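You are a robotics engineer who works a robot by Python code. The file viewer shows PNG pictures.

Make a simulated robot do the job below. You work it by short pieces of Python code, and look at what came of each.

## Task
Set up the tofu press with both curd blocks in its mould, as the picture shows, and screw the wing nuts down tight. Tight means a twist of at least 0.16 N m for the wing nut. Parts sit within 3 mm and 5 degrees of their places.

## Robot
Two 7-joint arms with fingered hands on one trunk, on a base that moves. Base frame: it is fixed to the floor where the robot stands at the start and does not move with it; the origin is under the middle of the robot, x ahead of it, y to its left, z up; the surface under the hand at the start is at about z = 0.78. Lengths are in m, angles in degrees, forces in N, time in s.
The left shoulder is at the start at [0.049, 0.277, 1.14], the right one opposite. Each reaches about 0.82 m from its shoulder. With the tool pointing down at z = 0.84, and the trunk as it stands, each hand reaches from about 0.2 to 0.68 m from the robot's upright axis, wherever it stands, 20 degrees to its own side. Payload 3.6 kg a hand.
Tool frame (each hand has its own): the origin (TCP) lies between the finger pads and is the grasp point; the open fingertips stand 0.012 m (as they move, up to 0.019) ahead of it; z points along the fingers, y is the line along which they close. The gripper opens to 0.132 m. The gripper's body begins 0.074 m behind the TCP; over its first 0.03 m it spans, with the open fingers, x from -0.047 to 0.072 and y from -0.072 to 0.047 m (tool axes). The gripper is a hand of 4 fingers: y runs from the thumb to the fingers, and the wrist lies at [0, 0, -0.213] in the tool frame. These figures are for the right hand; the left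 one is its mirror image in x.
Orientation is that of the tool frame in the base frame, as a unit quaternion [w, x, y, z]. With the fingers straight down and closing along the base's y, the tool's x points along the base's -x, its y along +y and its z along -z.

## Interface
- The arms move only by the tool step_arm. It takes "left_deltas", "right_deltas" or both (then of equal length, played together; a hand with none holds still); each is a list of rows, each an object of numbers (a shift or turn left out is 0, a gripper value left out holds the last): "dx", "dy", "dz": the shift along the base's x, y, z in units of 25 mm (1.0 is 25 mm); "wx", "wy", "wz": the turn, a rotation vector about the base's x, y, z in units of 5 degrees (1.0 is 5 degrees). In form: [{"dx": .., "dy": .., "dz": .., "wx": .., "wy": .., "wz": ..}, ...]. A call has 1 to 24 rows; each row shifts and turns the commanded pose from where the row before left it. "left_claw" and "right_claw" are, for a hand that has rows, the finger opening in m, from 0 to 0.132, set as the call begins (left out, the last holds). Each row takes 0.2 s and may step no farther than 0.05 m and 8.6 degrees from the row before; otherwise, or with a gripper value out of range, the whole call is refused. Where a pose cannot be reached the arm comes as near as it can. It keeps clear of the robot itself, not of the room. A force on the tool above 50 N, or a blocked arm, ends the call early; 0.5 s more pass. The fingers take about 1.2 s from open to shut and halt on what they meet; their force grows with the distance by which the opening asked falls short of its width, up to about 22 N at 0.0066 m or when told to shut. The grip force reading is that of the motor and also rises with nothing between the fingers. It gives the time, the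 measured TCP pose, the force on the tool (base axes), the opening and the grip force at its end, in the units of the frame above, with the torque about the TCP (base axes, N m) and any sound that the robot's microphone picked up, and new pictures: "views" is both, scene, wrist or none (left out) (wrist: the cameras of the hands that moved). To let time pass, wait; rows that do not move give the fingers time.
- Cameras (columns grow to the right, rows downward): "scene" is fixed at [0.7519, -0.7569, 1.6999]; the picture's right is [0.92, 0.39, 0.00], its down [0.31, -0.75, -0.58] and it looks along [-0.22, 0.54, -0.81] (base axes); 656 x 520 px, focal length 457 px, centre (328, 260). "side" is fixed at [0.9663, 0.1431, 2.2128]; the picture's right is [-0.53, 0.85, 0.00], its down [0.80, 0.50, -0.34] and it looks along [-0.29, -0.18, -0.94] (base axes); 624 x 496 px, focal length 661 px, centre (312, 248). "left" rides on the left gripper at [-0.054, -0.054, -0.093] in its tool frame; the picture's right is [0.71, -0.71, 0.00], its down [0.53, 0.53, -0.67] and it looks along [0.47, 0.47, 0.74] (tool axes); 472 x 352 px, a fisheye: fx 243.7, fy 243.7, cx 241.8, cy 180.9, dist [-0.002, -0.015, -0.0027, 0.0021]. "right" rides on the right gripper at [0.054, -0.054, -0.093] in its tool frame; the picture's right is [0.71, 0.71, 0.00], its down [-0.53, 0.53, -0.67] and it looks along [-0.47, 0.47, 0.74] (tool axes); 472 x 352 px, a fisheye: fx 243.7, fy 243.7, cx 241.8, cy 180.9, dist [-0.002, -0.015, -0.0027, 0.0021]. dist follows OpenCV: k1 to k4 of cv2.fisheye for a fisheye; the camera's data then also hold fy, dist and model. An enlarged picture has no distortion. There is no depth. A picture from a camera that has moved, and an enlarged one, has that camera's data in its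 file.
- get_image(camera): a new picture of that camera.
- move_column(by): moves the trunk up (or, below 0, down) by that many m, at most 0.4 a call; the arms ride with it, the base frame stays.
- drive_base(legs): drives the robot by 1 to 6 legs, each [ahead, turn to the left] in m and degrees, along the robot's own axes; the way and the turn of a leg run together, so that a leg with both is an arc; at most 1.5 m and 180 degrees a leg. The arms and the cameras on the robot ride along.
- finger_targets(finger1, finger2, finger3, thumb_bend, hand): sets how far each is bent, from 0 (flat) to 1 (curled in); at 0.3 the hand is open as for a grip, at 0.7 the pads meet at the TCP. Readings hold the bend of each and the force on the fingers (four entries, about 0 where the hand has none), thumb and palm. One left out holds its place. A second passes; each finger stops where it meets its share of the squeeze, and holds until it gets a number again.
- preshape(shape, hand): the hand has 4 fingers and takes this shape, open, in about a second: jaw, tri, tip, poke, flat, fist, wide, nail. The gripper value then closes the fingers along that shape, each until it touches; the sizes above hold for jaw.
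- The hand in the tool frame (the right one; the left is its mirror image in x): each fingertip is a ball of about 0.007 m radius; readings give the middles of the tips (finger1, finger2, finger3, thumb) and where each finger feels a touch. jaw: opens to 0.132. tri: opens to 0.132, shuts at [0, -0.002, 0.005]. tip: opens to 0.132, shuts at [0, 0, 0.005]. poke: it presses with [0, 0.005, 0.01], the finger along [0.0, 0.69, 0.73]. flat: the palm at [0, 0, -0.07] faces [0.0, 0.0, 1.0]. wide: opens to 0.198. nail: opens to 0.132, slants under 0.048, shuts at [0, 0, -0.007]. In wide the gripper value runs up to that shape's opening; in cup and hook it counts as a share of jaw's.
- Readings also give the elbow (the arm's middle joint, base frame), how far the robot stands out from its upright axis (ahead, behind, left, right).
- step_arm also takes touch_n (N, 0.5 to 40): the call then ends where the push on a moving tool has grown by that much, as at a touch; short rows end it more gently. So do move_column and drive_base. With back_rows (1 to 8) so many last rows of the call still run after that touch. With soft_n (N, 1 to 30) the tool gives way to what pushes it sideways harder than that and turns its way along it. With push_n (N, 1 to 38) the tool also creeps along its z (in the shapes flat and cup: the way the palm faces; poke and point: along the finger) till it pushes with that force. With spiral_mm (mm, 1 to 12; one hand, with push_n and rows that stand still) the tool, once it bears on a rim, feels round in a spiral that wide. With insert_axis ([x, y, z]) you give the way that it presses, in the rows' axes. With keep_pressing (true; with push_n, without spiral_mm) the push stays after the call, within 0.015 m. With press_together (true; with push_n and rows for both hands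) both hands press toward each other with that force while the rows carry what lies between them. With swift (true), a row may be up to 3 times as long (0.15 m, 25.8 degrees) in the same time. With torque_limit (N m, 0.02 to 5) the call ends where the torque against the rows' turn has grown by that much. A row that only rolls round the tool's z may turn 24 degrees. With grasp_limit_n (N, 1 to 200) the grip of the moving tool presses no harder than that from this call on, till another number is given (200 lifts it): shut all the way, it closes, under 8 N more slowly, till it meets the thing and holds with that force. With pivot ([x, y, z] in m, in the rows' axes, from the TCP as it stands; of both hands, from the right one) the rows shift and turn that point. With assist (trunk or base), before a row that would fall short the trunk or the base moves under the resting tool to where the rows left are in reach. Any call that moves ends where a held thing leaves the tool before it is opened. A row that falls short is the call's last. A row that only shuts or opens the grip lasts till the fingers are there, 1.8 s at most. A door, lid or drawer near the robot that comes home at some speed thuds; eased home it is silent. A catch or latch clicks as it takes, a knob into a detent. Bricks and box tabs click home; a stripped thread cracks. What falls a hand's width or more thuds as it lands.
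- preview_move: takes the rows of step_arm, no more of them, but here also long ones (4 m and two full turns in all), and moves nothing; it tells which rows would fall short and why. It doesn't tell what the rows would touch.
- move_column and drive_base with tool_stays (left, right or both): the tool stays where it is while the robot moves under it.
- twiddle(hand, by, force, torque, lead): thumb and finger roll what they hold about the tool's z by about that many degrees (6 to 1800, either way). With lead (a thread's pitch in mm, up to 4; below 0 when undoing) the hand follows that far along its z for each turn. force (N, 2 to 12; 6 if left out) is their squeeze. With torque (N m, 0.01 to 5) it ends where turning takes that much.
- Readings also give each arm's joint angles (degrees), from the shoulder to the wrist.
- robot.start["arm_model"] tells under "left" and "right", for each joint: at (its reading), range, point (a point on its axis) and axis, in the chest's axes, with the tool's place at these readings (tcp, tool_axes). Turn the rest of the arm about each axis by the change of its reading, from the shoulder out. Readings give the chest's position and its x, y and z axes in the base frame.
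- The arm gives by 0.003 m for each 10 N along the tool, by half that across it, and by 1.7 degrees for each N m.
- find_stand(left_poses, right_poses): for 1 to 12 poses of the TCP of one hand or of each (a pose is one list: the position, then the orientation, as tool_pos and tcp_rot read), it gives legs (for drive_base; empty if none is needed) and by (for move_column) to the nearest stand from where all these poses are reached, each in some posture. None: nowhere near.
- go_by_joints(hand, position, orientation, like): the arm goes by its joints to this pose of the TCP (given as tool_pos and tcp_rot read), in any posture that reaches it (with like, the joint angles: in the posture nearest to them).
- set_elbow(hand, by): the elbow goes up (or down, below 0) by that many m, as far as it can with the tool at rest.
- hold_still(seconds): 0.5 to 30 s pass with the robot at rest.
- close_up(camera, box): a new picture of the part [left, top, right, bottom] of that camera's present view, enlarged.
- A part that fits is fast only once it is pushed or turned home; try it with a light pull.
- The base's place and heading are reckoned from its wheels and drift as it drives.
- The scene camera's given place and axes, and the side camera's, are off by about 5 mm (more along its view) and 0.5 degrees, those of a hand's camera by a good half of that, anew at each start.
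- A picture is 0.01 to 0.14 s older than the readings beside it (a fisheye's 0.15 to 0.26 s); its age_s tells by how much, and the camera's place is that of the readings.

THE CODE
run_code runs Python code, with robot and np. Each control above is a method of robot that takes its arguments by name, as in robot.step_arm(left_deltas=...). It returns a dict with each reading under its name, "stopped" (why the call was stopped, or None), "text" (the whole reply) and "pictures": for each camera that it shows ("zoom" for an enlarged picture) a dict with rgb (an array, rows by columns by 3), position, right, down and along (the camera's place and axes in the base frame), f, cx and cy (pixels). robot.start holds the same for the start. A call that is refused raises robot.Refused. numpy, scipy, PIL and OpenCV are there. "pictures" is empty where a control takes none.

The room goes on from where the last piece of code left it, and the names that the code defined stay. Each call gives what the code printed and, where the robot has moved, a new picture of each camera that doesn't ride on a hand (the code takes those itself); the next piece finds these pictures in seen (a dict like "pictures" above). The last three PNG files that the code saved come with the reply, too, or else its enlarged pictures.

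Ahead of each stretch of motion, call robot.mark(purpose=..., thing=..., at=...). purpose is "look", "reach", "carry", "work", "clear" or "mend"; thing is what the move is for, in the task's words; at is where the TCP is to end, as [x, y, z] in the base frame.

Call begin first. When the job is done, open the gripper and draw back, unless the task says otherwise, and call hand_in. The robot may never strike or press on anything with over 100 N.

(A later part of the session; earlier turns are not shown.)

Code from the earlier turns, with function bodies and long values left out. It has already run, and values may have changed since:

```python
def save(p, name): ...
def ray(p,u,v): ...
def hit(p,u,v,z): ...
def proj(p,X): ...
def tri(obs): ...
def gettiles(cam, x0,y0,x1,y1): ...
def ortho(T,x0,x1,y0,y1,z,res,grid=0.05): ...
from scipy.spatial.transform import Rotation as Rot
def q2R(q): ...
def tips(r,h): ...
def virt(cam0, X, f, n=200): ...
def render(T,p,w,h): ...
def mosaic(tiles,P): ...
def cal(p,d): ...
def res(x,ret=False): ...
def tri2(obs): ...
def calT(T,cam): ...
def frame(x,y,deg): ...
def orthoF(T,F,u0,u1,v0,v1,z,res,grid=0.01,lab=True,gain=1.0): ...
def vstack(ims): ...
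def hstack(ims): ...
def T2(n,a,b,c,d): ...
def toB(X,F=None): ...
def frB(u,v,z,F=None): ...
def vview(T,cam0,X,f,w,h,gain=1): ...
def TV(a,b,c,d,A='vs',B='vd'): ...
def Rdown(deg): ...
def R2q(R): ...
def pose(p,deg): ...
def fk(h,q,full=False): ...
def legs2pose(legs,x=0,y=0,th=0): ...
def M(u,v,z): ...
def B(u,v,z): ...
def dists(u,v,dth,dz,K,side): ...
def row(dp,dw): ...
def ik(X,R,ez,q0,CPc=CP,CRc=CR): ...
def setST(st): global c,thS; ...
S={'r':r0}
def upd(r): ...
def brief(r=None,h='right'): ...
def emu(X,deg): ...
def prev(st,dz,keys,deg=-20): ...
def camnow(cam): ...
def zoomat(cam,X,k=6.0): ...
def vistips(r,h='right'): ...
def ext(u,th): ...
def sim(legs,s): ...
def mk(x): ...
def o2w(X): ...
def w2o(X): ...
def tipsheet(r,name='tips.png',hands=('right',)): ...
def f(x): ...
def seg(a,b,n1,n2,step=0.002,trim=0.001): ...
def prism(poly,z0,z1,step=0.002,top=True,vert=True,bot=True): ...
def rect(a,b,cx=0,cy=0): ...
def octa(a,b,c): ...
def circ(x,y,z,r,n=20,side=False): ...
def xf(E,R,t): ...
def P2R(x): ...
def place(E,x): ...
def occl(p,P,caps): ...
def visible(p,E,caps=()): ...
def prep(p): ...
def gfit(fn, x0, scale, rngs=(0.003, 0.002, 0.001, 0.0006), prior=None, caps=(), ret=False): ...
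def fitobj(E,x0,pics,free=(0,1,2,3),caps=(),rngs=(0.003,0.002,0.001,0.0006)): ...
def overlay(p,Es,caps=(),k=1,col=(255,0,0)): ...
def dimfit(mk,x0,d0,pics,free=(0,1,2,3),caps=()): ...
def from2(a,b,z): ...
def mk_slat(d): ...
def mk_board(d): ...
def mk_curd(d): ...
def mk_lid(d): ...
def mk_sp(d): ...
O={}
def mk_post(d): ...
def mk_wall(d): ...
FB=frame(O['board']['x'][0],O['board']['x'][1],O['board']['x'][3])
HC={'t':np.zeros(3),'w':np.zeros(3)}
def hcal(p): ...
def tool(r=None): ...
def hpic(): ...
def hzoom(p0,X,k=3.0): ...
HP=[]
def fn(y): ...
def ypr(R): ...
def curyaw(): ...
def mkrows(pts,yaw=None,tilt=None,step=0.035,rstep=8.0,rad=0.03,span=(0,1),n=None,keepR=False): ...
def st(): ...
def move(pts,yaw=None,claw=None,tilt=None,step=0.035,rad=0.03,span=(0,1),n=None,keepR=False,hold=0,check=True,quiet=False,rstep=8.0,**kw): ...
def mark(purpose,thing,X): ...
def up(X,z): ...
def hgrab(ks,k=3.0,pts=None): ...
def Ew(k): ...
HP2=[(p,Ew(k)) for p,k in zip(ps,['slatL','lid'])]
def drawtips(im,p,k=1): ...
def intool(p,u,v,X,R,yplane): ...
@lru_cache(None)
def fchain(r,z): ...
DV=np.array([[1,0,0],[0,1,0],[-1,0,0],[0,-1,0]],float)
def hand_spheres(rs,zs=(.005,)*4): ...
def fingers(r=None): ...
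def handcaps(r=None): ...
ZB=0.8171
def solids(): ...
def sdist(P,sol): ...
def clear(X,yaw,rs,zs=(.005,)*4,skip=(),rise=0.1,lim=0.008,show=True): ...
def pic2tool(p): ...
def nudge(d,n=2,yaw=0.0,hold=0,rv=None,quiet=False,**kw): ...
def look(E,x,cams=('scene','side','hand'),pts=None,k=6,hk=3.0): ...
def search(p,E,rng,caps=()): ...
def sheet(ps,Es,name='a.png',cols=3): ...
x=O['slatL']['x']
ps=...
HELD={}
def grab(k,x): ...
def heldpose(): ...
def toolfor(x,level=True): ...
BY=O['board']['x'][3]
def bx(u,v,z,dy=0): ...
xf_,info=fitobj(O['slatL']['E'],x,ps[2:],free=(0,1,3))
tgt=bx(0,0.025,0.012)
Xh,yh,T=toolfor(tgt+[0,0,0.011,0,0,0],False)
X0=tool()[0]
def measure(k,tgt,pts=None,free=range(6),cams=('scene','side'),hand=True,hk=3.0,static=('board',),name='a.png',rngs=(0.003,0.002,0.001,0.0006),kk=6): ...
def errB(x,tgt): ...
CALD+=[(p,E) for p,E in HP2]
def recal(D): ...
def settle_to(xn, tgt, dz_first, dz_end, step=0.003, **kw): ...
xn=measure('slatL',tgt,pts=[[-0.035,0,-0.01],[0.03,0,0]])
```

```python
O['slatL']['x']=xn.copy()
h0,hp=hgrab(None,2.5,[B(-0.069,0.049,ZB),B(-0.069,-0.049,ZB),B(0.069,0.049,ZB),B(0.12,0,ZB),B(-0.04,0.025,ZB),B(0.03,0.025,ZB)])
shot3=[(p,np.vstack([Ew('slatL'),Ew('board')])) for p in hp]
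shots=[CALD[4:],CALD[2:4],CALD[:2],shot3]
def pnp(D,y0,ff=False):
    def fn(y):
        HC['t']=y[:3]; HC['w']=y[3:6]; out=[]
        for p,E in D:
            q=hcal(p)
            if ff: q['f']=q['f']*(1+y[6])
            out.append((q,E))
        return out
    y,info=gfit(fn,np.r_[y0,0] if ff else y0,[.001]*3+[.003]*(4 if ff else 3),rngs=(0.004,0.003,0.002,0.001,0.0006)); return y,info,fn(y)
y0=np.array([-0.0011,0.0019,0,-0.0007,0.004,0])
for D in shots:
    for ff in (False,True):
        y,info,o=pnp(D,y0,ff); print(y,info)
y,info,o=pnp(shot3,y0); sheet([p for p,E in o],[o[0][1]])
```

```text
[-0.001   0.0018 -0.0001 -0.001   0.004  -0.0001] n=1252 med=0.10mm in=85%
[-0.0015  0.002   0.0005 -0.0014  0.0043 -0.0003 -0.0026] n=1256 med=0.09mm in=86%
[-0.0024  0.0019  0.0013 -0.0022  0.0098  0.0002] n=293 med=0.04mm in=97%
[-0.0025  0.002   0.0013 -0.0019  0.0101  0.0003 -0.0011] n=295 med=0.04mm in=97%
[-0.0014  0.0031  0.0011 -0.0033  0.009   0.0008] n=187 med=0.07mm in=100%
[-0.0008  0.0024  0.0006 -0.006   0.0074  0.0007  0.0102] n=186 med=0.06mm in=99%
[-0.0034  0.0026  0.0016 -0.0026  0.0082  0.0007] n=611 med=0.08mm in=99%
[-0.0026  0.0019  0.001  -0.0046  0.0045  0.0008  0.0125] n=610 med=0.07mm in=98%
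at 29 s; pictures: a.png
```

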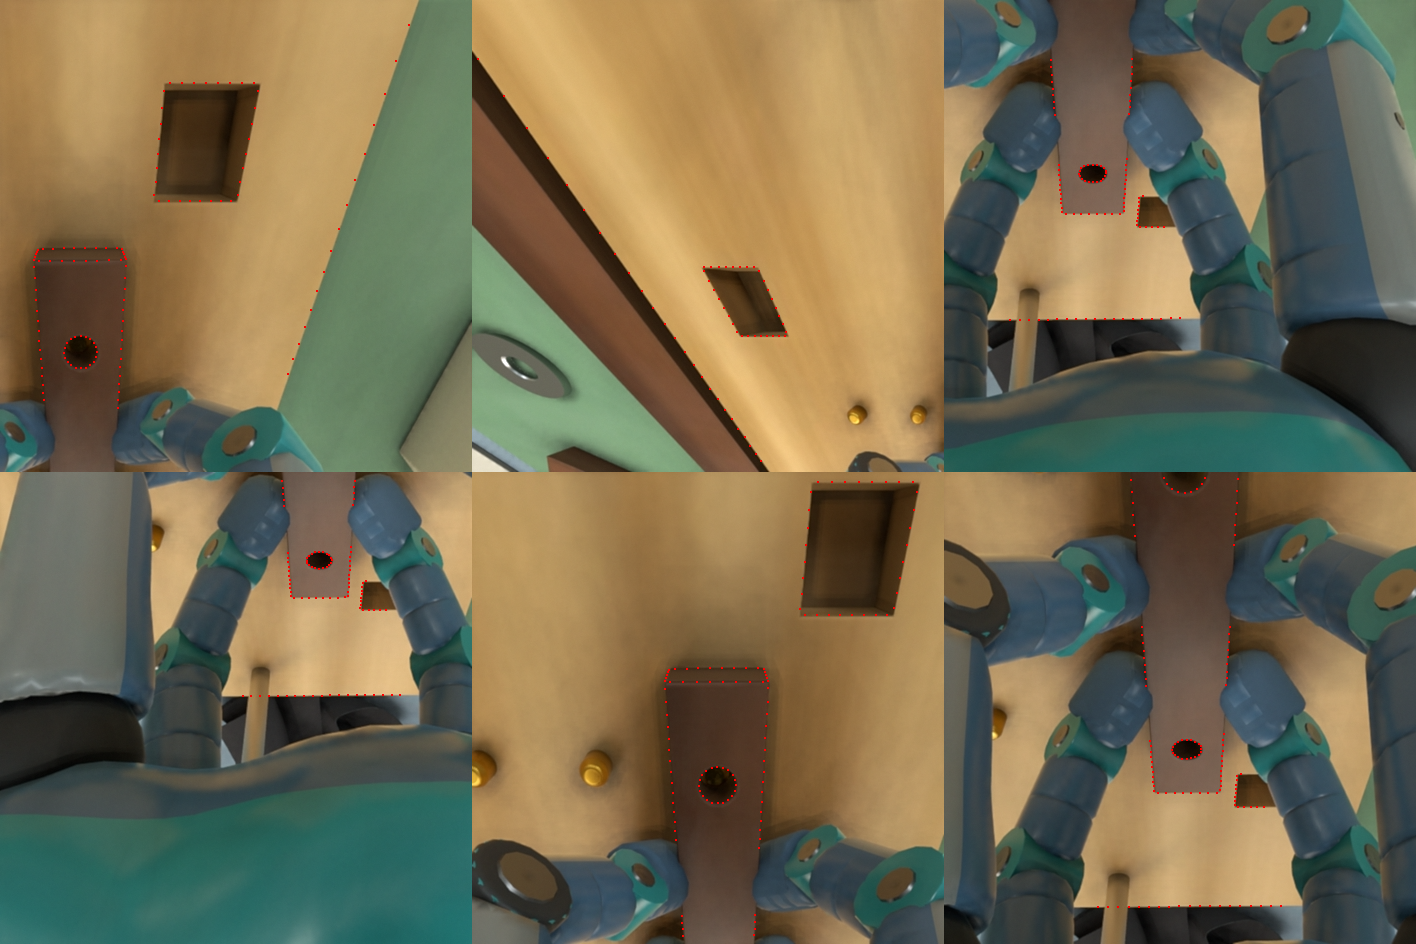

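```python
HC['t']=np.array([-0.0024,0.0024,0.0012]); HC['w']=np.array([-0.0027,0.009,0.0006])
LOG=[]
def release(w,dz=0.0):
    X,R=tool(); r=upd(robot.step_arm(right_deltas=[{'dz':dz/0.025},{'dx':0.0}],right_claw=float(w))); HELD.clear(); return r
def close(w,f,dz=0.0):
    r=upd(robot.step_arm(right_deltas=[{'dz':dz/0.025}]+[{'dx':0.0}]*3,right_claw=float(w),grasp_limit_n=float(f))); st(); return r
X0=tool()[0]
mark('clear','slat (left one)',up(X0,0.87)); release(0.037)
x=O['slatR']['x']; G=x[:3]+P2R(x)@[-0.004,0,0]; yg=x[3]-45
clear(up(G,0.8014),yg,0.04)
mark('reach','slat (right one)',up(G,0.802))
move([up(X0,0.875),up(G,0.875),up(G,0.82)],yaw=yg,span=(0.2,0.8),step=0.03,hold=1)
print('err',np.round((tool()[0]-up(G,0.82))*1000,1))
move([up(G,0.8)],yaw=yg,claw=0.041,step=0.004,touch_n=2.5,hold=1)
```

```text
{'slatR': (2.7, 'tip3'), 'bar': (5.4, 'f2.2')}
t 33.6 W [ 0.5337 -0.511   0.8192] B [  35.1 -186.4  819.2] ypr [-23.42   0.09  -0.14] F [0.7, 0.2, -0.2] T [0.01, 0.01, 0.0] w 0.0372 g 0.1 ff [0.0, 0.0, 0.1, 0.2, 0.0, 0.0] 
   q [32.9, 81.5, -41.1, 55.9, 92.2, -77.3, -85.2] elb [0.2755, -0.3895, 1.0969] base [0.1169, 0.1805, 1.8]
    ["right joints allow a turn about the tool's z of: [250.0, -80.0]"] []
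err [-1.  -1.4 -0.8]
t 35.5 W [ 0.5334 -0.5082  0.8011] B [  33.8 -183.9  801.1] ypr [-23.42   0.09  -0.14] F [-0.4, 0.8, 1.6] T [0.02, 0.02, 0.0] w 0.0417 g 0.2 ff [0.4, 1.0, 0.0, 0.0, 0.1, 0.0] 
   q [32.5, 79.4, -41.5, 54.3, 91.3, -75.8, -85.6] elb [0.2773, -0.3886, 1.0861] base [0.1169, 0.1805, 1.8]
    ["right joints allow a turn about the tool's z of: [250.0, -80.0]"] ['right_touch: [[0.0268, 0.0014, 0.0123], [-0.0002, 0.0264, 0.0131], -, -]']
at 36 s; pictures: scene, side
```

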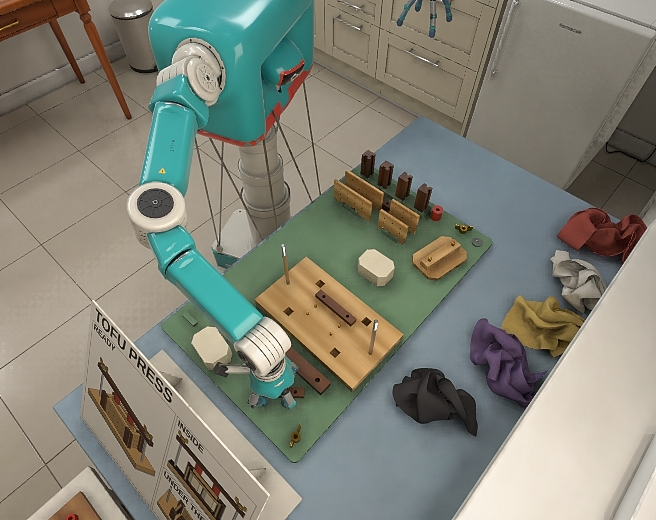

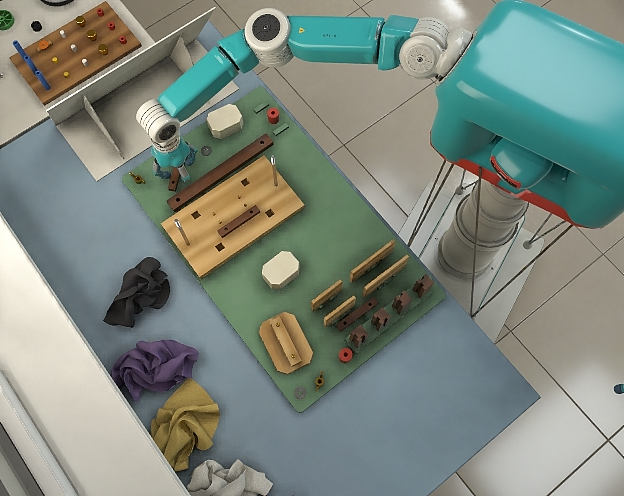

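```python
_mkrows=mkrows
TAIL=[0.010,0.007,0.004,0.003,0.002,0.002]
def goto(pts,yaw=None,tail=TAIL,**kw):
    # flowing path that ends with a slow straight descent
    global mkrows
    pts=[np.array(p,float) for p in pts]; pts[-1]=pts[-1]+[0,0,sum(tail)]
    if len(pts)>1 and np.linalg.norm(pts[-1]-pts[-2])<0.002: pts=pts[:-2]+pts[-1:]
    def mk2(*a):
        rows,y1=_mkrows(*a); return rows+[row([0,0,-t],[0,0,0]) for t in tail],y1
    mkrows=mk2
    try: r=move(pts,yaw,hold=1,**kw)
    finally: mkrows=_mkrows
    print('   err',np.round((toB(tool()[0])-toB(pts[-1]-[0,0,sum(tail)]))*1000,1)); return r
close(0.02,12,0.0012)
def regrab(k,free=(0,1,3),cams=('scene','side')):
    x=O[k]['x']; ps=look(None,x,cams=cams); xn,info=fitobj(O[k]['E'],x,ps,free=free); print('moved',errB(xn,x),info); grab(k,xn); print('in hand',np.round(HELD['t']*1000,1),round(HELD['dy'],2)); return xn,ps
xn,ps=regrab('slatR')
tgt=bx(0,-0.025,0.012); Xh,yh,T=toolfor(tgt+[0,0,0.010,0,0,0],False)
mark('carry','slat (right one)',toolfor(tgt,False)[0])
X0=tool()[0]
goto([up(X0,0.88),up(Xh,0.88),Xh],yaw=yh,span=(0.2,0.85),step=0.03,rad=0.02)
xn=measure('slatR',tgt,pts=[[-0.035,0,-0.01],[0.03,0,0]])
```

```text
t 36.5 W [ 0.5331 -0.5086  0.8011] B [  33.7 -184.4  801.1] ypr [-23.42   0.09  -0.14] F [0.0, -0.8, 0.3] T [0.0, 0.0, -0.03] w 0.0317 g 11.9 ff [8.6, 10.1, 10.0, 0.0, 8.5, 0.0] 
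   q [32.4, 79.5, -41.4, 54.5, 91.4, -75.7, -85.6] elb [0.2737, -0.387, 1.0848] base [0.1169, 0.1805, 1.8]
    ["right joints allow a turn about the tool's z of: [250.0, -80.0]"] ['right_mean force: [0.04, 0.04, 0.19]', 'right_touch: [[0.0148, -0.0028, 0.006], [-0.0026, 0.0154, 0.0046], [-0.0154, 0.0029, 0.0039], [0.002, -0.0154, 0.0027]]']
moved du,dv,dz=-0.99 -1.13 0.00 mm  dyaw 1.09 pitch 0.00 roll 0.00 n=175 med=0.10mm in=68%
in hand [-3.8  1.3 -0.3] 46.06
t 40.4 W [ 0.558  -0.3456  0.8398] B [ -1.3 -23.3 839.8] ypr [-66.99  -0.06   0.32] F [-0.1, -1.0, -0.5] T [0.01, -0.02, 0.02] w 0.0311 g 11.6 ff [8.3, 11.2, 11.2, 0.0, 8.4, 0.0] 
   q [36.3, 83.7, -44.0, 90.0, 87.4, -78.3, -7.2] elb [0.2731, -0.392, 1.1115] base [0.1169, 0.1805, 1.8]
    ["right joints allow a turn about the tool's z of: [180.0, -160.0]"] ['right_touch: [[0.0159, -0.0031, 0.0062], [-0.0027, 0.0148, 0.0038], [-0.0157, 0.0031, 0.0046], [0.0027, -0.017, 0.0022]]']
   err [ 2.3 -0.1  1. ]
pred-tgt du,dv,dz=2.30 -0.06 11.01 mm  dyaw -0.02 pitch -0.43 roll 0.20
fixed-tgt du,dv,dz=1.16 1.80 11.81 mm  dyaw -0.30 pitch -0.34 roll -0.48 n=175 med=0.07mm in=95%
at 40 s; pictures: scene, side, a.png
```

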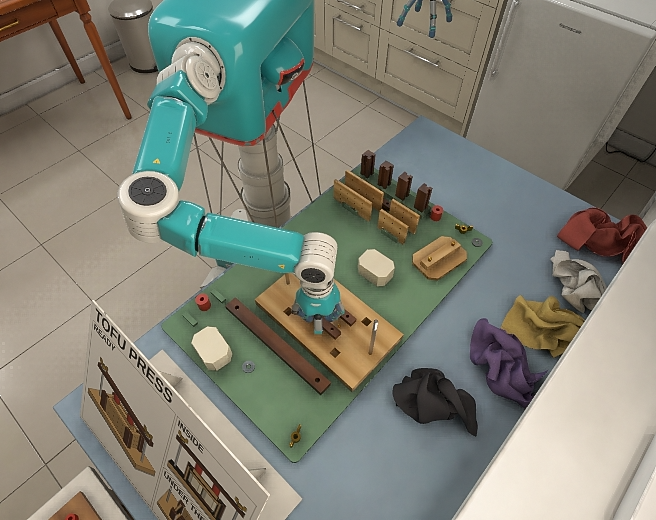

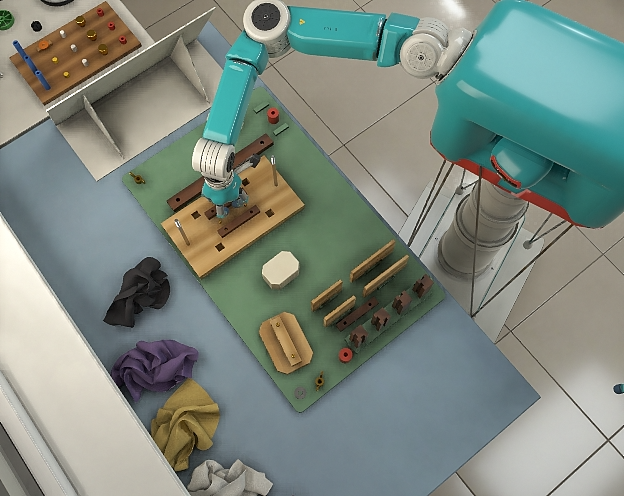

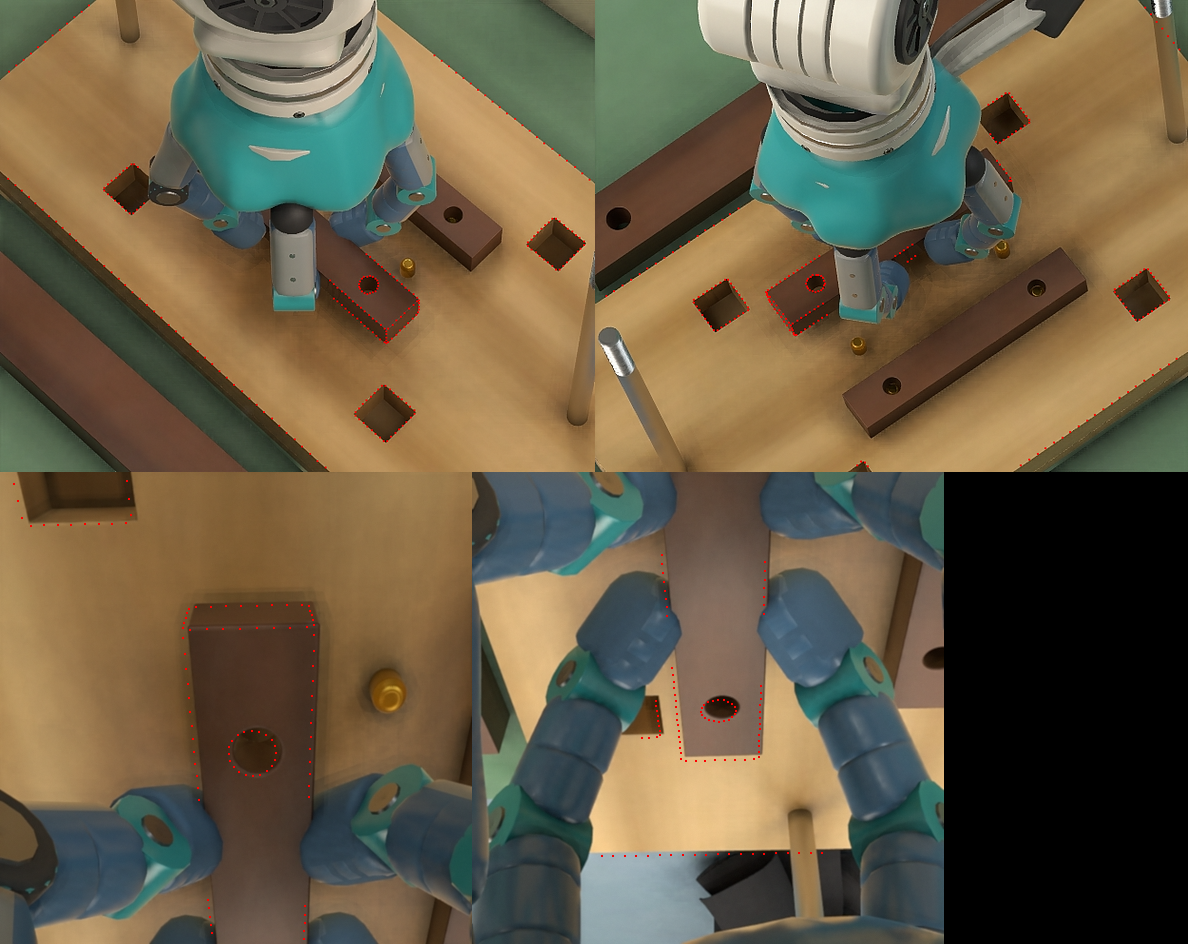

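```python
grab('slatR',xn)
settle_to(xn,tgt,0.008,None)
xn=measure('slatR',tgt,pts=[[-0.035,0,-0.01],[0.03,0,0]],hand=False)
```

```text
t 41.5 W [ 0.5555 -0.3466  0.8365] B [ -3.3 -25.1 836.5] ypr [-66.99  -0.06   0.32] F [0.7, -0.5, -0.3] T [-0.02, -0.04, 0.02] w 0.031 g 12.1 ff [8.3, 11.3, 11.6, 0.0, 8.1, 0.1] 
   q [35.8, 83.7, -44.1, 89.7, 87.3, -77.7, -7.6] elb [0.2726, -0.3927, 1.1127] base [0.1169, 0.1805, 1.8]
    ["right joints allow a turn about the tool's z of: [180.0, -160.0]"] ['right_touch: [[0.0151, -0.0031, 0.0055], [-0.0025, 0.0146, 0.0046], [-0.016, 0.0027, 0.005], [0.0025, -0.0165, 0.0026]]']
pred-tgt du,dv,dz=-0.82 -0.02 8.51 mm  dyaw -0.30 pitch -0.34 roll -0.48
fixed-tgt du,dv,dz=0.52 -0.79 7.38 mm  dyaw -0.29 pitch -0.55 roll -0.80 n=177 med=0.07mm in=95%
at 41 s; pictures: scene, side, a.png
```

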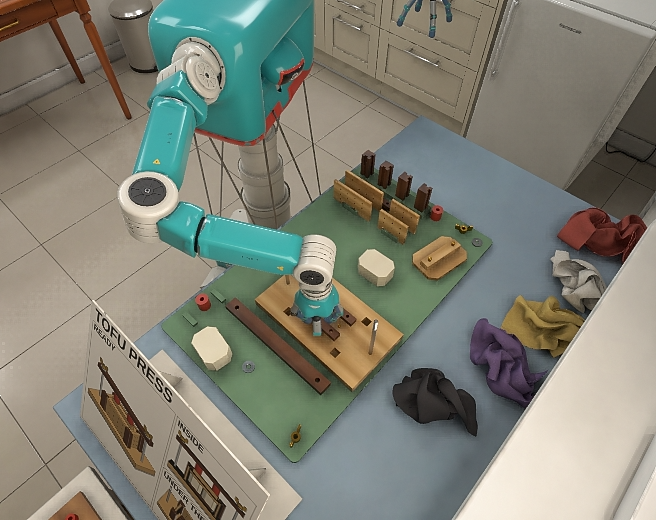

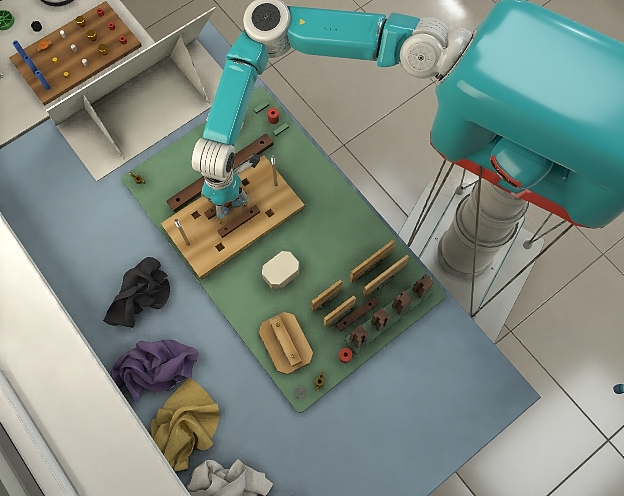

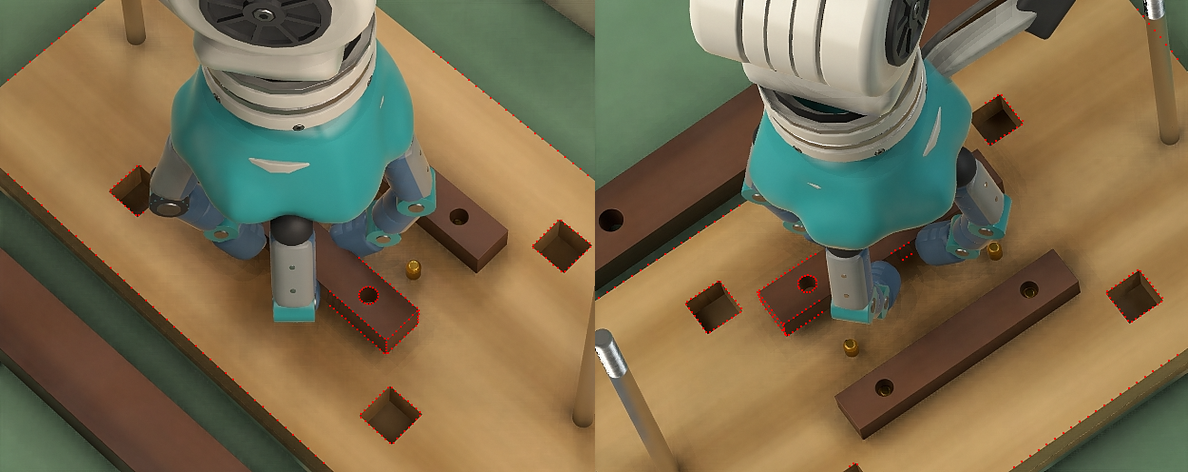

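```python
def sink(xn,tgt,dz_end,gain=0.6,step=0.003,n1=2,**kw):
    d=tgt[:3]-xn[:3]; dy=((tgt[3]-xn[3]+180)%360-180)*gain
    lat=np.array([d[0],d[1],0])*gain; tot=d[2]+dz_end
    rows=[row((lat+[0,0,-0.001])/n1,[0,0,np.radians(dy)/n1])]*n1; tot+=0.001
    n2=max(1,int(np.ceil(-tot/step))); rows+=[row([0,0,tot/n2],[0,0,0])]*n2+[{'dx':0.0}]
    r=upd(robot.step_arm(right_deltas=rows,**kw)); curyaw(); st(); return r
grab('slatR',xn)
sink(xn,tgt,-0.003,touch_n=4)
xn=measure('slatR',tgt,pts=[[-0.035,0,-0.01],[0.03,0,0]],hand=False)
```

```text
STOPPED: stopped in row 7 (right hand): the force on the tool changed by as much as was asked; the commanded pose now lies on the row's line, as far along as the tool got
t 43.5 W [ 0.5558 -0.3453  0.8286] B [ -3.4 -23.8 828.6] ypr [-66.48   0.13   0.19] F [-0.7, 0.1, 2.9] T [0.04, 0.01, 0.02] w 0.0313 g 11.8 ff [8.2, 12.5, 12.3, 0.0, 8.6, 0.0] 
   q [35.4, 82.9, -44.4, 89.4, 86.6, -77.1, -7.9] elb [0.2743, -0.3938, 1.1081] base [0.1169, 0.1805, 1.8]
    ["right joints allow a turn about the tool's z of: [180.0, -160.0]", "stopped in row 7 (right hand): the force on the tool changed by as much as was asked; the commanded pose now lies on the row's line, as far along as the tool got"] ['right_touch: [[0.0154, -0.0029, 0.0063], [-0.0036, 0.015, 0.005], [-0.0165, 0.0028, 0.0057], [0.0022, -0.0161, 0.0036]]']
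pred-tgt du,dv,dz=0.34 0.56 -0.53 mm  dyaw 0.21 pitch -0.33 roll -0.75
fixed-tgt du,dv,dz=0.04 0.71 0.02 mm  dyaw 0.06 pitch 0.01 roll -0.44 n=179 med=0.05mm in=92%
at 43 s; pictures: scene, side, a.png
```

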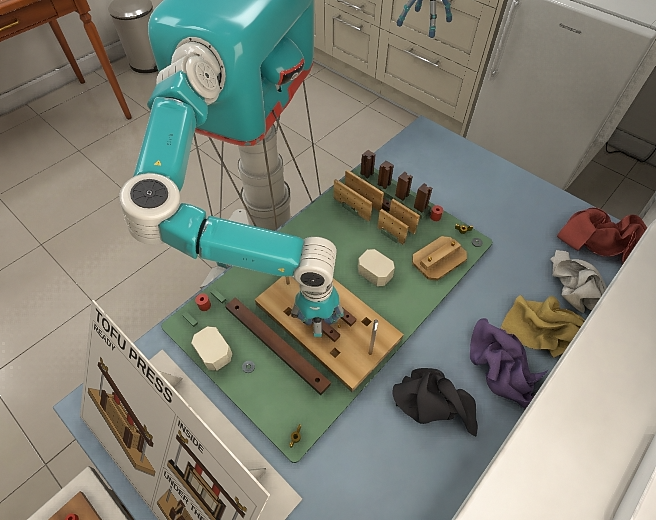

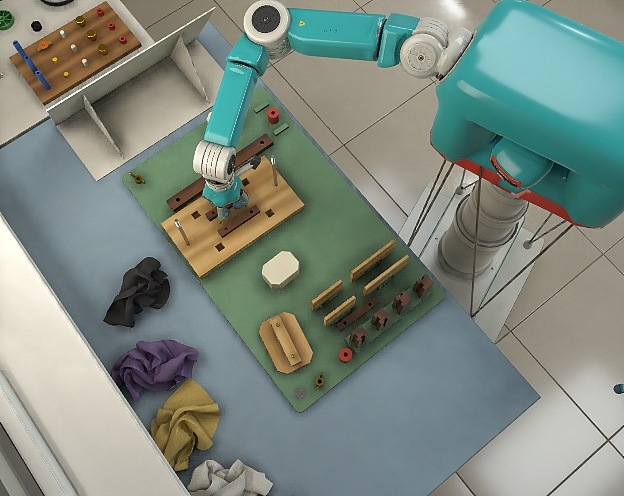

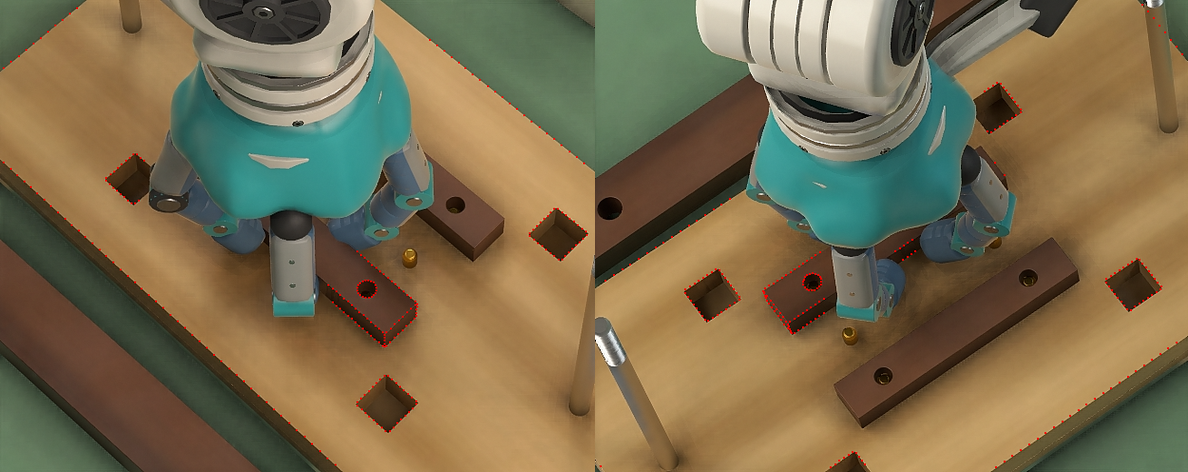

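```python
O['slatR']['x']=xn.copy()
for z in (0.872,0.871,0.870):
    for w in (0.032,0.035): print(z,w,end=' '); clear(up(O['P3']['x'],z),-19.6,w)
clear(B(-0.069,-0.049,ZB+0.069),BY,0.036,lim=0.015); clear(B(0.069,-0.049,ZB+0.069),BY,0.036,lim=0.015)
X0=tool()[0]
mark('clear','slat (right one)',up(X0,0.88)); release(0.037)
G=O['P3']['x'][:3]
mark('reach','corner post',up(G,0.8715))
goto([up(X0,0.90),up(G,0.93),up(G,0.889)],yaw=-19.6,span=(0.2,0.85),step=0.035,rad=0.03)
```

```text
0.872 0.032 {'P2': (0.8, 'f1.2'), 'P3': (2.5, 'tip2'), 'P4': (0.8, 'f3.2')}
0.872 0.035 {'P2': (-0.1, 'f1.2'), 'P3': (4.0, 'tip2'), 'P4': (-0.1, 'f3.2')}
0.871 0.032 {'P2': (0.1, 'f1.2'), 'P3': (2.5, 'tip2'), 'P4': (0.2, 'f3.2')}
0.871 0.035 {'P2': (-0.8, 'f1.2'), 'P3': (4.0, 'tip2'), 'P4': (-0.8, 'f3.2')}
0.87 0.032 {'P2': (-0.5, 'f1.2'), 'P3': (2.5, 'tip2'), 'P4': (-0.4, 'f3.2')}
0.87 0.035 {'P2': (-1.5, 'f1.2'), 'P3': (4.0, 'tip2'), 'P4': (-1.4, 'f3.2')}
{}
{}
t 49.4 W [0.6061 0.0868 0.8889] B [-110.7  397.8  888.9] ypr [-19.69  -0.11   0.02] F [0.3, 0.1, 0.7] T [-0.01, 0.03, -0.02] w 0.0366 g 0.0 ff [0.4, 0.6, 0.7, 0.0, 0.4, 0.0] 
   q [71.0, 31.9, -58.2, 88.6, 74.6, -98.5, -2.7] elb [0.467, -0.1674, 1.0671] base [0.1169, 0.1805, 1.8]
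    ["right joints allow a turn about the tool's z of: [180.0, -170.0]"] ['right_touch: [[0.0157, -0.0034, 0.003], [-0.0036, 0.0171, 0.0032], [-0.0165, 0.0035, 0.0031], [0.004, -0.0172, 0.0038]]']
   err [-0.8 -0.7 -0.1]
at 49 s; pictures: scene, side
```

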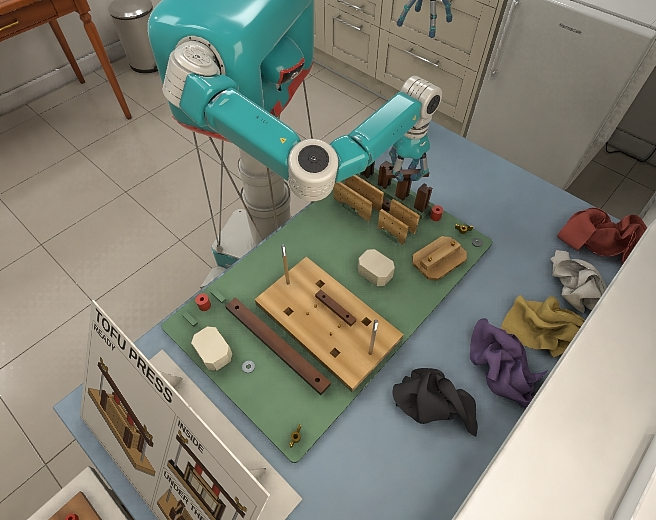

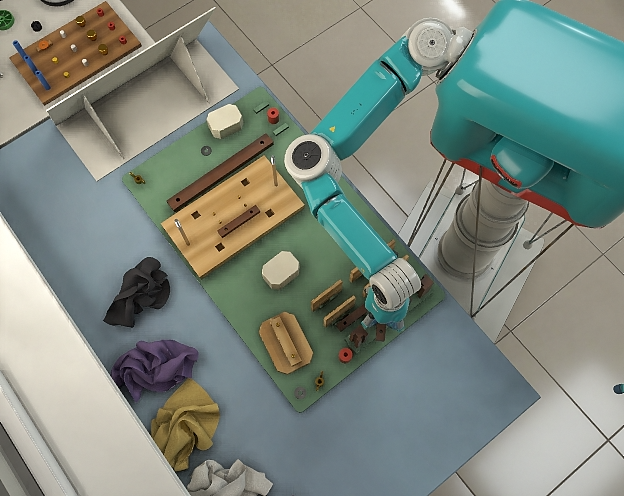

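```python
print(S['r']['right_fingertips'],S['r']['right_bend'])
mark('mend','slat (right one), still in the hand',tool()[0])
close(0.02,12); print(S['r']['right_fingertips'],S['r']['right_bend'])
X,R=tool()
x0=np.r_[X+R@[-0.0028,0.0028,0.0005],curyaw()+45.5,0,0]
ps=look(None,x0,cams=('scene','side'),k=5)+look(None,x0,cams=('hand',),hk=2)
sheet(ps,[place(O['slatR']['E'],x0)])
```

```text
[[0.0199, -0.0001, 0.0034], [-0.0005, 0.0209, 0.0033], [-0.021, 0.0004, 0.0033], [-0.0001, -0.0211, 0.0041]] [0.62, 0.62, 0.62, 0.59]
t 50.4 W [0.6061 0.0866 0.8892] B [-110.6  397.7  889.2] ypr [-19.69  -0.11   0.02] F [-0.8, 0.2, 0.1] T [0.03, -0.03, 0.0] w 0.0308 g 12.7 ff [9.7, 7.9, 8.0, 0.0, 9.7, 0.1] 
   q [71.0, 32.0, -58.2, 88.7, 74.6, -98.5, -2.7] elb [0.4703, -0.1669, 1.0685] base [0.1169, 0.1805, 1.8]
    ["right joints allow a turn about the tool's z of: [180.0, -170.0]"] ['right_mean force: [0.2, 0.25, -0.14]', 'right_touch: [[0.0146, -0.0029, 0.0051], [-0.0027, 0.0155, 0.0029], [-0.0163, 0.0029, 0.0035], [0.0031, -0.0165, 0.0038]]']
[[0.0177, -0.0007, 0.0039], [-0.0001, 0.0175, 0.0026], [-0.0207, -0.0002, 0.0024], [0.0005, -0.0192, 0.0035]] [0.64, 0.64, 0.63, 0.61]
at 50 s; pictures: scene, side, a.png
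```

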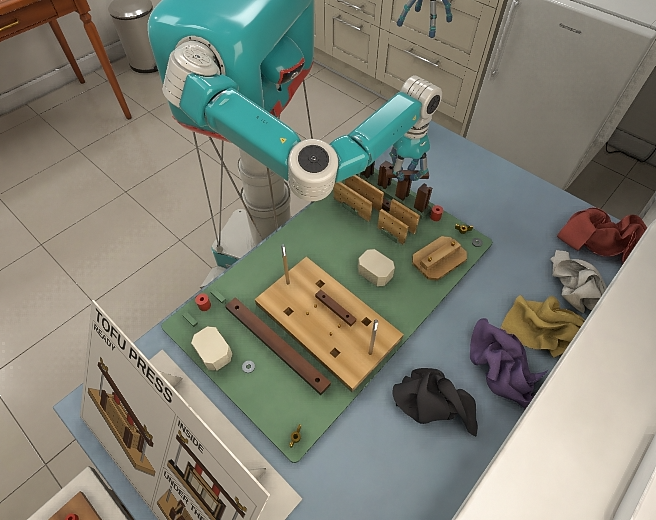

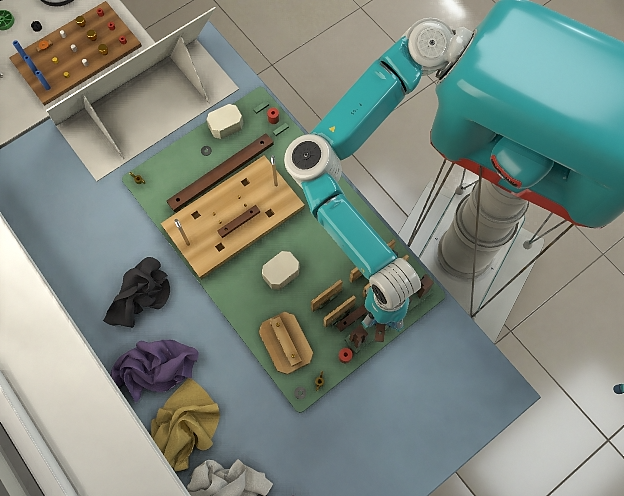

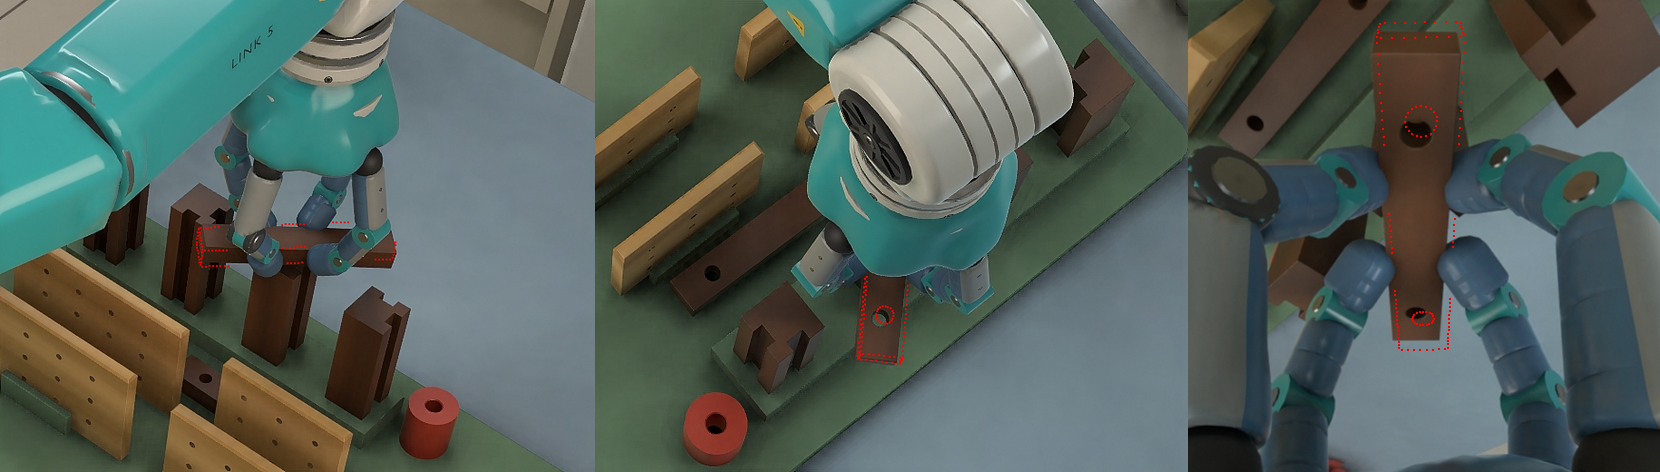

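```python
ps=look(None,x0,cams=('scene','side'),k=6)
xn,info=fitobj(O['slatR']['E'],x0,ps,free=range(6),rngs=(0.004,0.003,0.002,0.001,0.0006)); print(xn,x0,info)
grab('slatR',xn); print(HELD['t'],HELD['dy'])
tgt=bx(0,-0.025,0.012); Xh,yh,T=toolfor(tgt+[0,0,0.011,0,0,0],False)
mark('mend','slat (right one), back on its pins',toolfor(tgt,False)[0])
X0=tool()[0]
goto([up(X0,0.925),up(Xh,0.90),Xh],yaw=yh,span=(0.15,0.85),step=0.035,rad=0.025)
xn=measure('slatR',tgt,pts=[[-0.035,0,-0.01],[0.03,0,0]],hand=False)
```

```text
[ 0.6111  0.0878  0.8882 24.9358  4.8227 -0.5788] [ 0.6097  0.0883  0.8887 25.8084  0.      0.    ] n=185 med=0.08mm in=90%
[-0.0043  0.0027  0.001 ] 44.62736356363719
t 55.5 W [ 0.5549 -0.3455  0.8404] B [ -4.2 -24.3 840.4] ypr [-65.6    0.03   0.25] F [0.5, 0.0, 0.2] T [-0.03, 0.03, 0.0] w 0.0308 g 12.2 ff [11.2, 8.9, 8.6, 0.0, 11.5, 0.0] 
   q [37.3, 85.3, -45.7, 91.0, 88.6, -77.4, -8.4] elb [0.2714, -0.3913, 1.1155] base [0.1169, 0.1805, 1.8]
    ["right joints allow a turn about the tool's z of: [180.0, -160.0]"] ['right_touch: [[0.0163, -0.0031, 0.0054], [-0.0025, 0.0148, 0.0034], [-0.0175, 0.003, 0.0038], [0.0035, -0.016, 0.0041]]']
   err [ 0.8 -0.4 -0.7]
pred-tgt du,dv,dz=0.77 -0.35 10.28 mm  dyaw -0.03 pitch 4.76 roll -0.31
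fixed-tgt du,dv,dz=0.43 0.17 9.78 mm  dyaw 0.03 pitch 4.80 roll -0.63 n=166 med=0.05mm in=93%
at 55 s; pictures: scene, side, a.png
```

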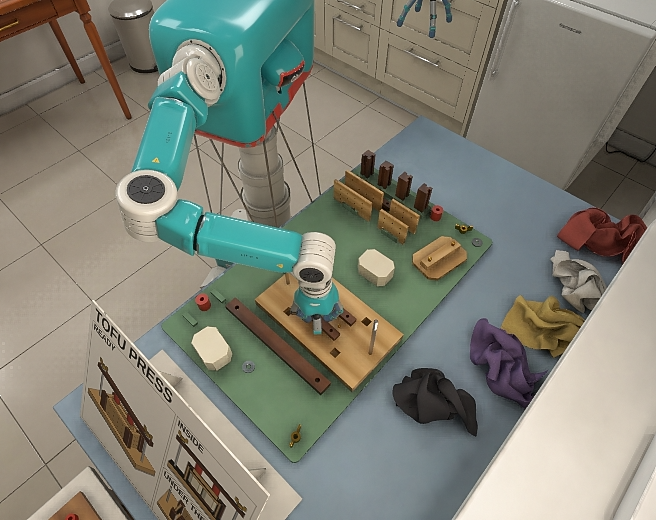

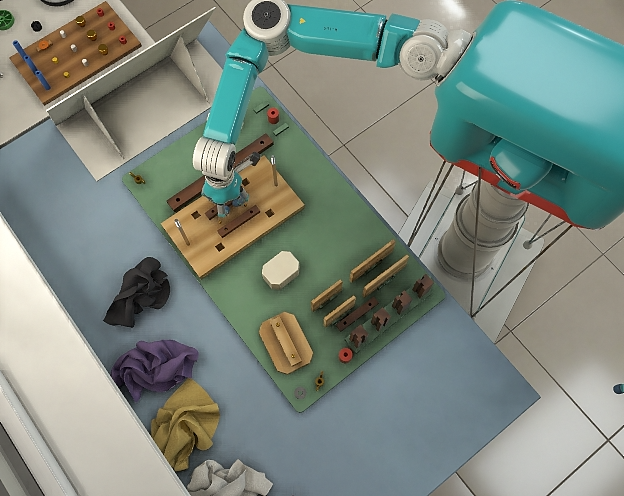

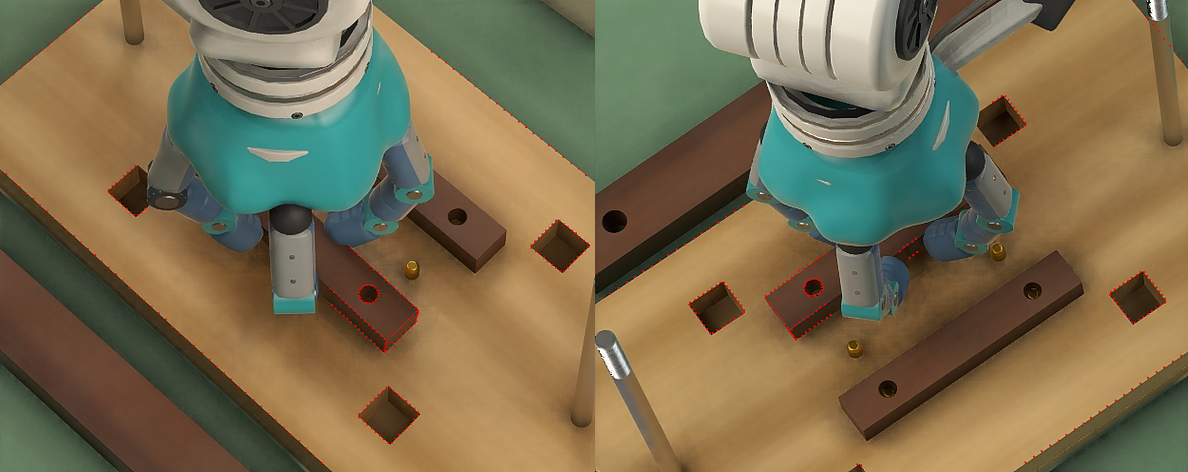

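```python
def align(xn,tgt,dz,n=3,level=True,quiet=False,**kw):
    # bring the held part to dz above its seat, level
    X,R=tool(); xt=np.array(tgt,float); xt[2]+=dz
    if not level: xt[4:]=xn[4:]
    dR=P2R(xt)@P2R(xn).T; Xn=xt[:3]+dR@(X-xn[:3])
    return nudge(Xn-X,n=n,rv=Rot.from_matrix(dR).as_rotvec(),hold=1,quiet=quiet,**kw)
grab('slatR',xn)
align(xn,tgt,0.008)
xn=measure('slatR',tgt,pts=[[-0.035,0,-0.01],[0.03,0,0]],hand=False)
```

```text
t 56.8 W [ 0.554  -0.3443  0.8393] B [ -5.5 -23.5 839.3] ypr [-65.66  -2.76   3.97] F [0.4, -0.4, 0.0] T [0.0, -0.02, -0.03] w 0.0298 g 12.5 ff [10.9, 8.6, 8.1, 0.0, 11.5, 0.0] 
   q [34.1, 88.0, -44.8, 95.9, 86.7, -71.2, -5.5] elb [0.2561, -0.399, 1.1214] base [0.1169, 0.1805, 1.8]
    ["right joints allow a turn about the tool's z of: [170.0, -160.0]"] ['right_touch: [[0.0146, -0.003, 0.0047], [-0.0025, 0.0143, 0.0026], [-0.0173, 0.0025, 0.0045], [0.0028, -0.0156, 0.0035]]']
pred-tgt du,dv,dz=-0.74 0.99 9.05 mm  dyaw 0.08 pitch 0.21 roll 0.04
fixed-tgt du,dv,dz=-0.79 1.45 8.52 mm  dyaw -0.05 pitch 0.11 roll 0.17 n=188 med=0.07mm in=94%
at 57 s; pictures: scene, side, a.png
```

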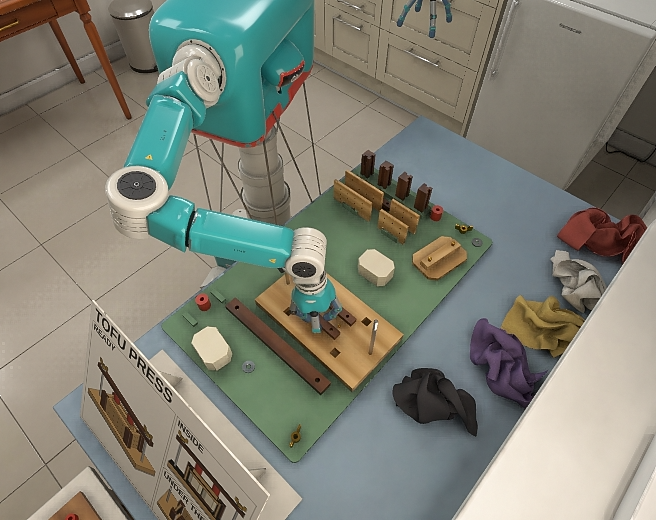

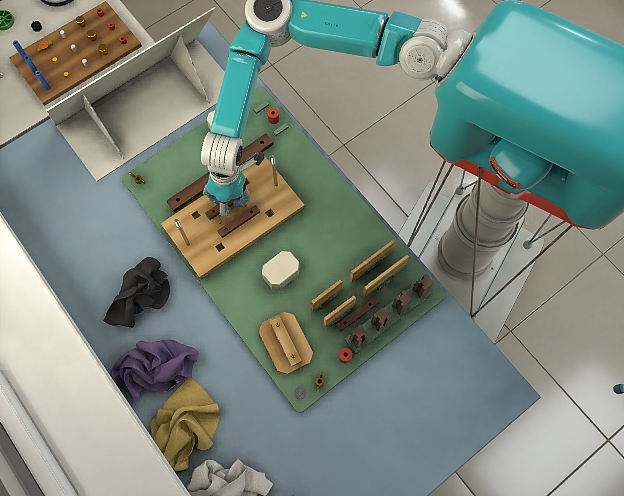

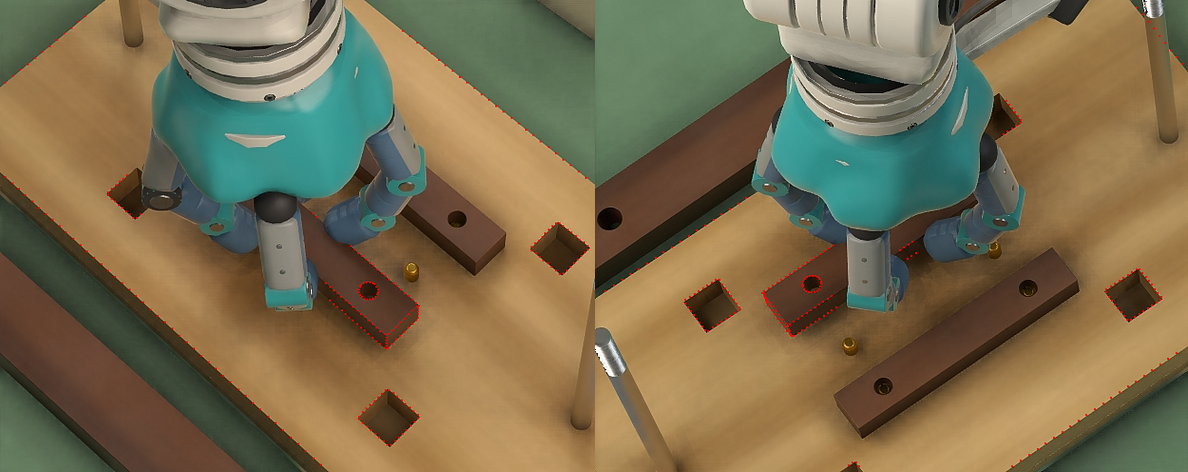

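```python
grab('slatR',xn)
sink(xn,tgt,-0.003,gain=0.9,touch_n=4)
xn=measure('slatR',tgt,pts=[[-0.035,0,-0.01],[0.03,0,0]],hand=False)
def tipr(): return np.round((np.array(S['r']['right_fingertips'])*DV).sum(1)*1000,1)
def release(w,dz=0.0,n=2):
    r=upd(robot.step_arm(right_deltas=[{'dz':dz/0.025}]+[{'dx':0.0}]*(n-1),right_claw=float(w))); HELD.clear()
    print('released: w',r['right_gripper_width'],'tips',tipr(),'ff',r['right_finger forces'],r.get('right_touch'),'F',r['right_wrist_force']); return r
if abs(xn[2]-tgt[2])<0.0008:
    mark('clear','slat (right one)',tool()[0]); release(0.046,0.001)
```

```text
STOPPED: stopped in row 7 (right hand): the force on the tool changed by as much as was asked; the commanded pose now lies on the row's line, as far along as the tool got
t 58.6 W [ 0.5547 -0.3457  0.8296] B [ -4.3 -24.5 829.6] ypr [-65.66  -2.76   3.97] F [-1.4, 0.0, 1.4] T [-0.01, 0.05, 0.0] w 0.0305 g 11.9 ff [11.2, 8.3, 8.0, 0.1, 11.9, 0.0] 
   q [33.7, 87.0, -45.1, 94.7, 86.0, -70.6, -6.1] elb [0.2618, -0.3963, 1.1187] base [0.1169, 0.1805, 1.8]
    ["right joints allow a turn about the tool's z of: [180.0, -160.0]", "stopped in row 7 (right hand): the force on the tool changed by as much as was asked; the commanded pose now lies on the row's line, as far along as the tool got"] ['right_touch: [[0.015, -0.003, 0.0058], [-0.0032, 0.0151, 0.0026], [-0.0177, 0.0032, 0.0039], [0.0041, -0.0158, 0.0037]]']
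pred-tgt du,dv,dz=0.36 0.40 -1.18 mm  dyaw -0.05 pitch 0.11 roll 0.17
fixed-tgt du,dv,dz=0.76 -0.12 0.00 mm  dyaw -0.04 pitch 0.00 roll -0.05 n=190 med=0.04mm in=93%
released: w 0.0444 tips [25.8 26.1 26.6 25.7] ff [0.0, 0.1, 0.0, 0.1, 0.9, 0.1] [None, None, None, [0.0039, -0.0281, 0.0112]] F [-0.2, 0.8, 1.5]
at 60 s; pictures: scene, side, a.png
```

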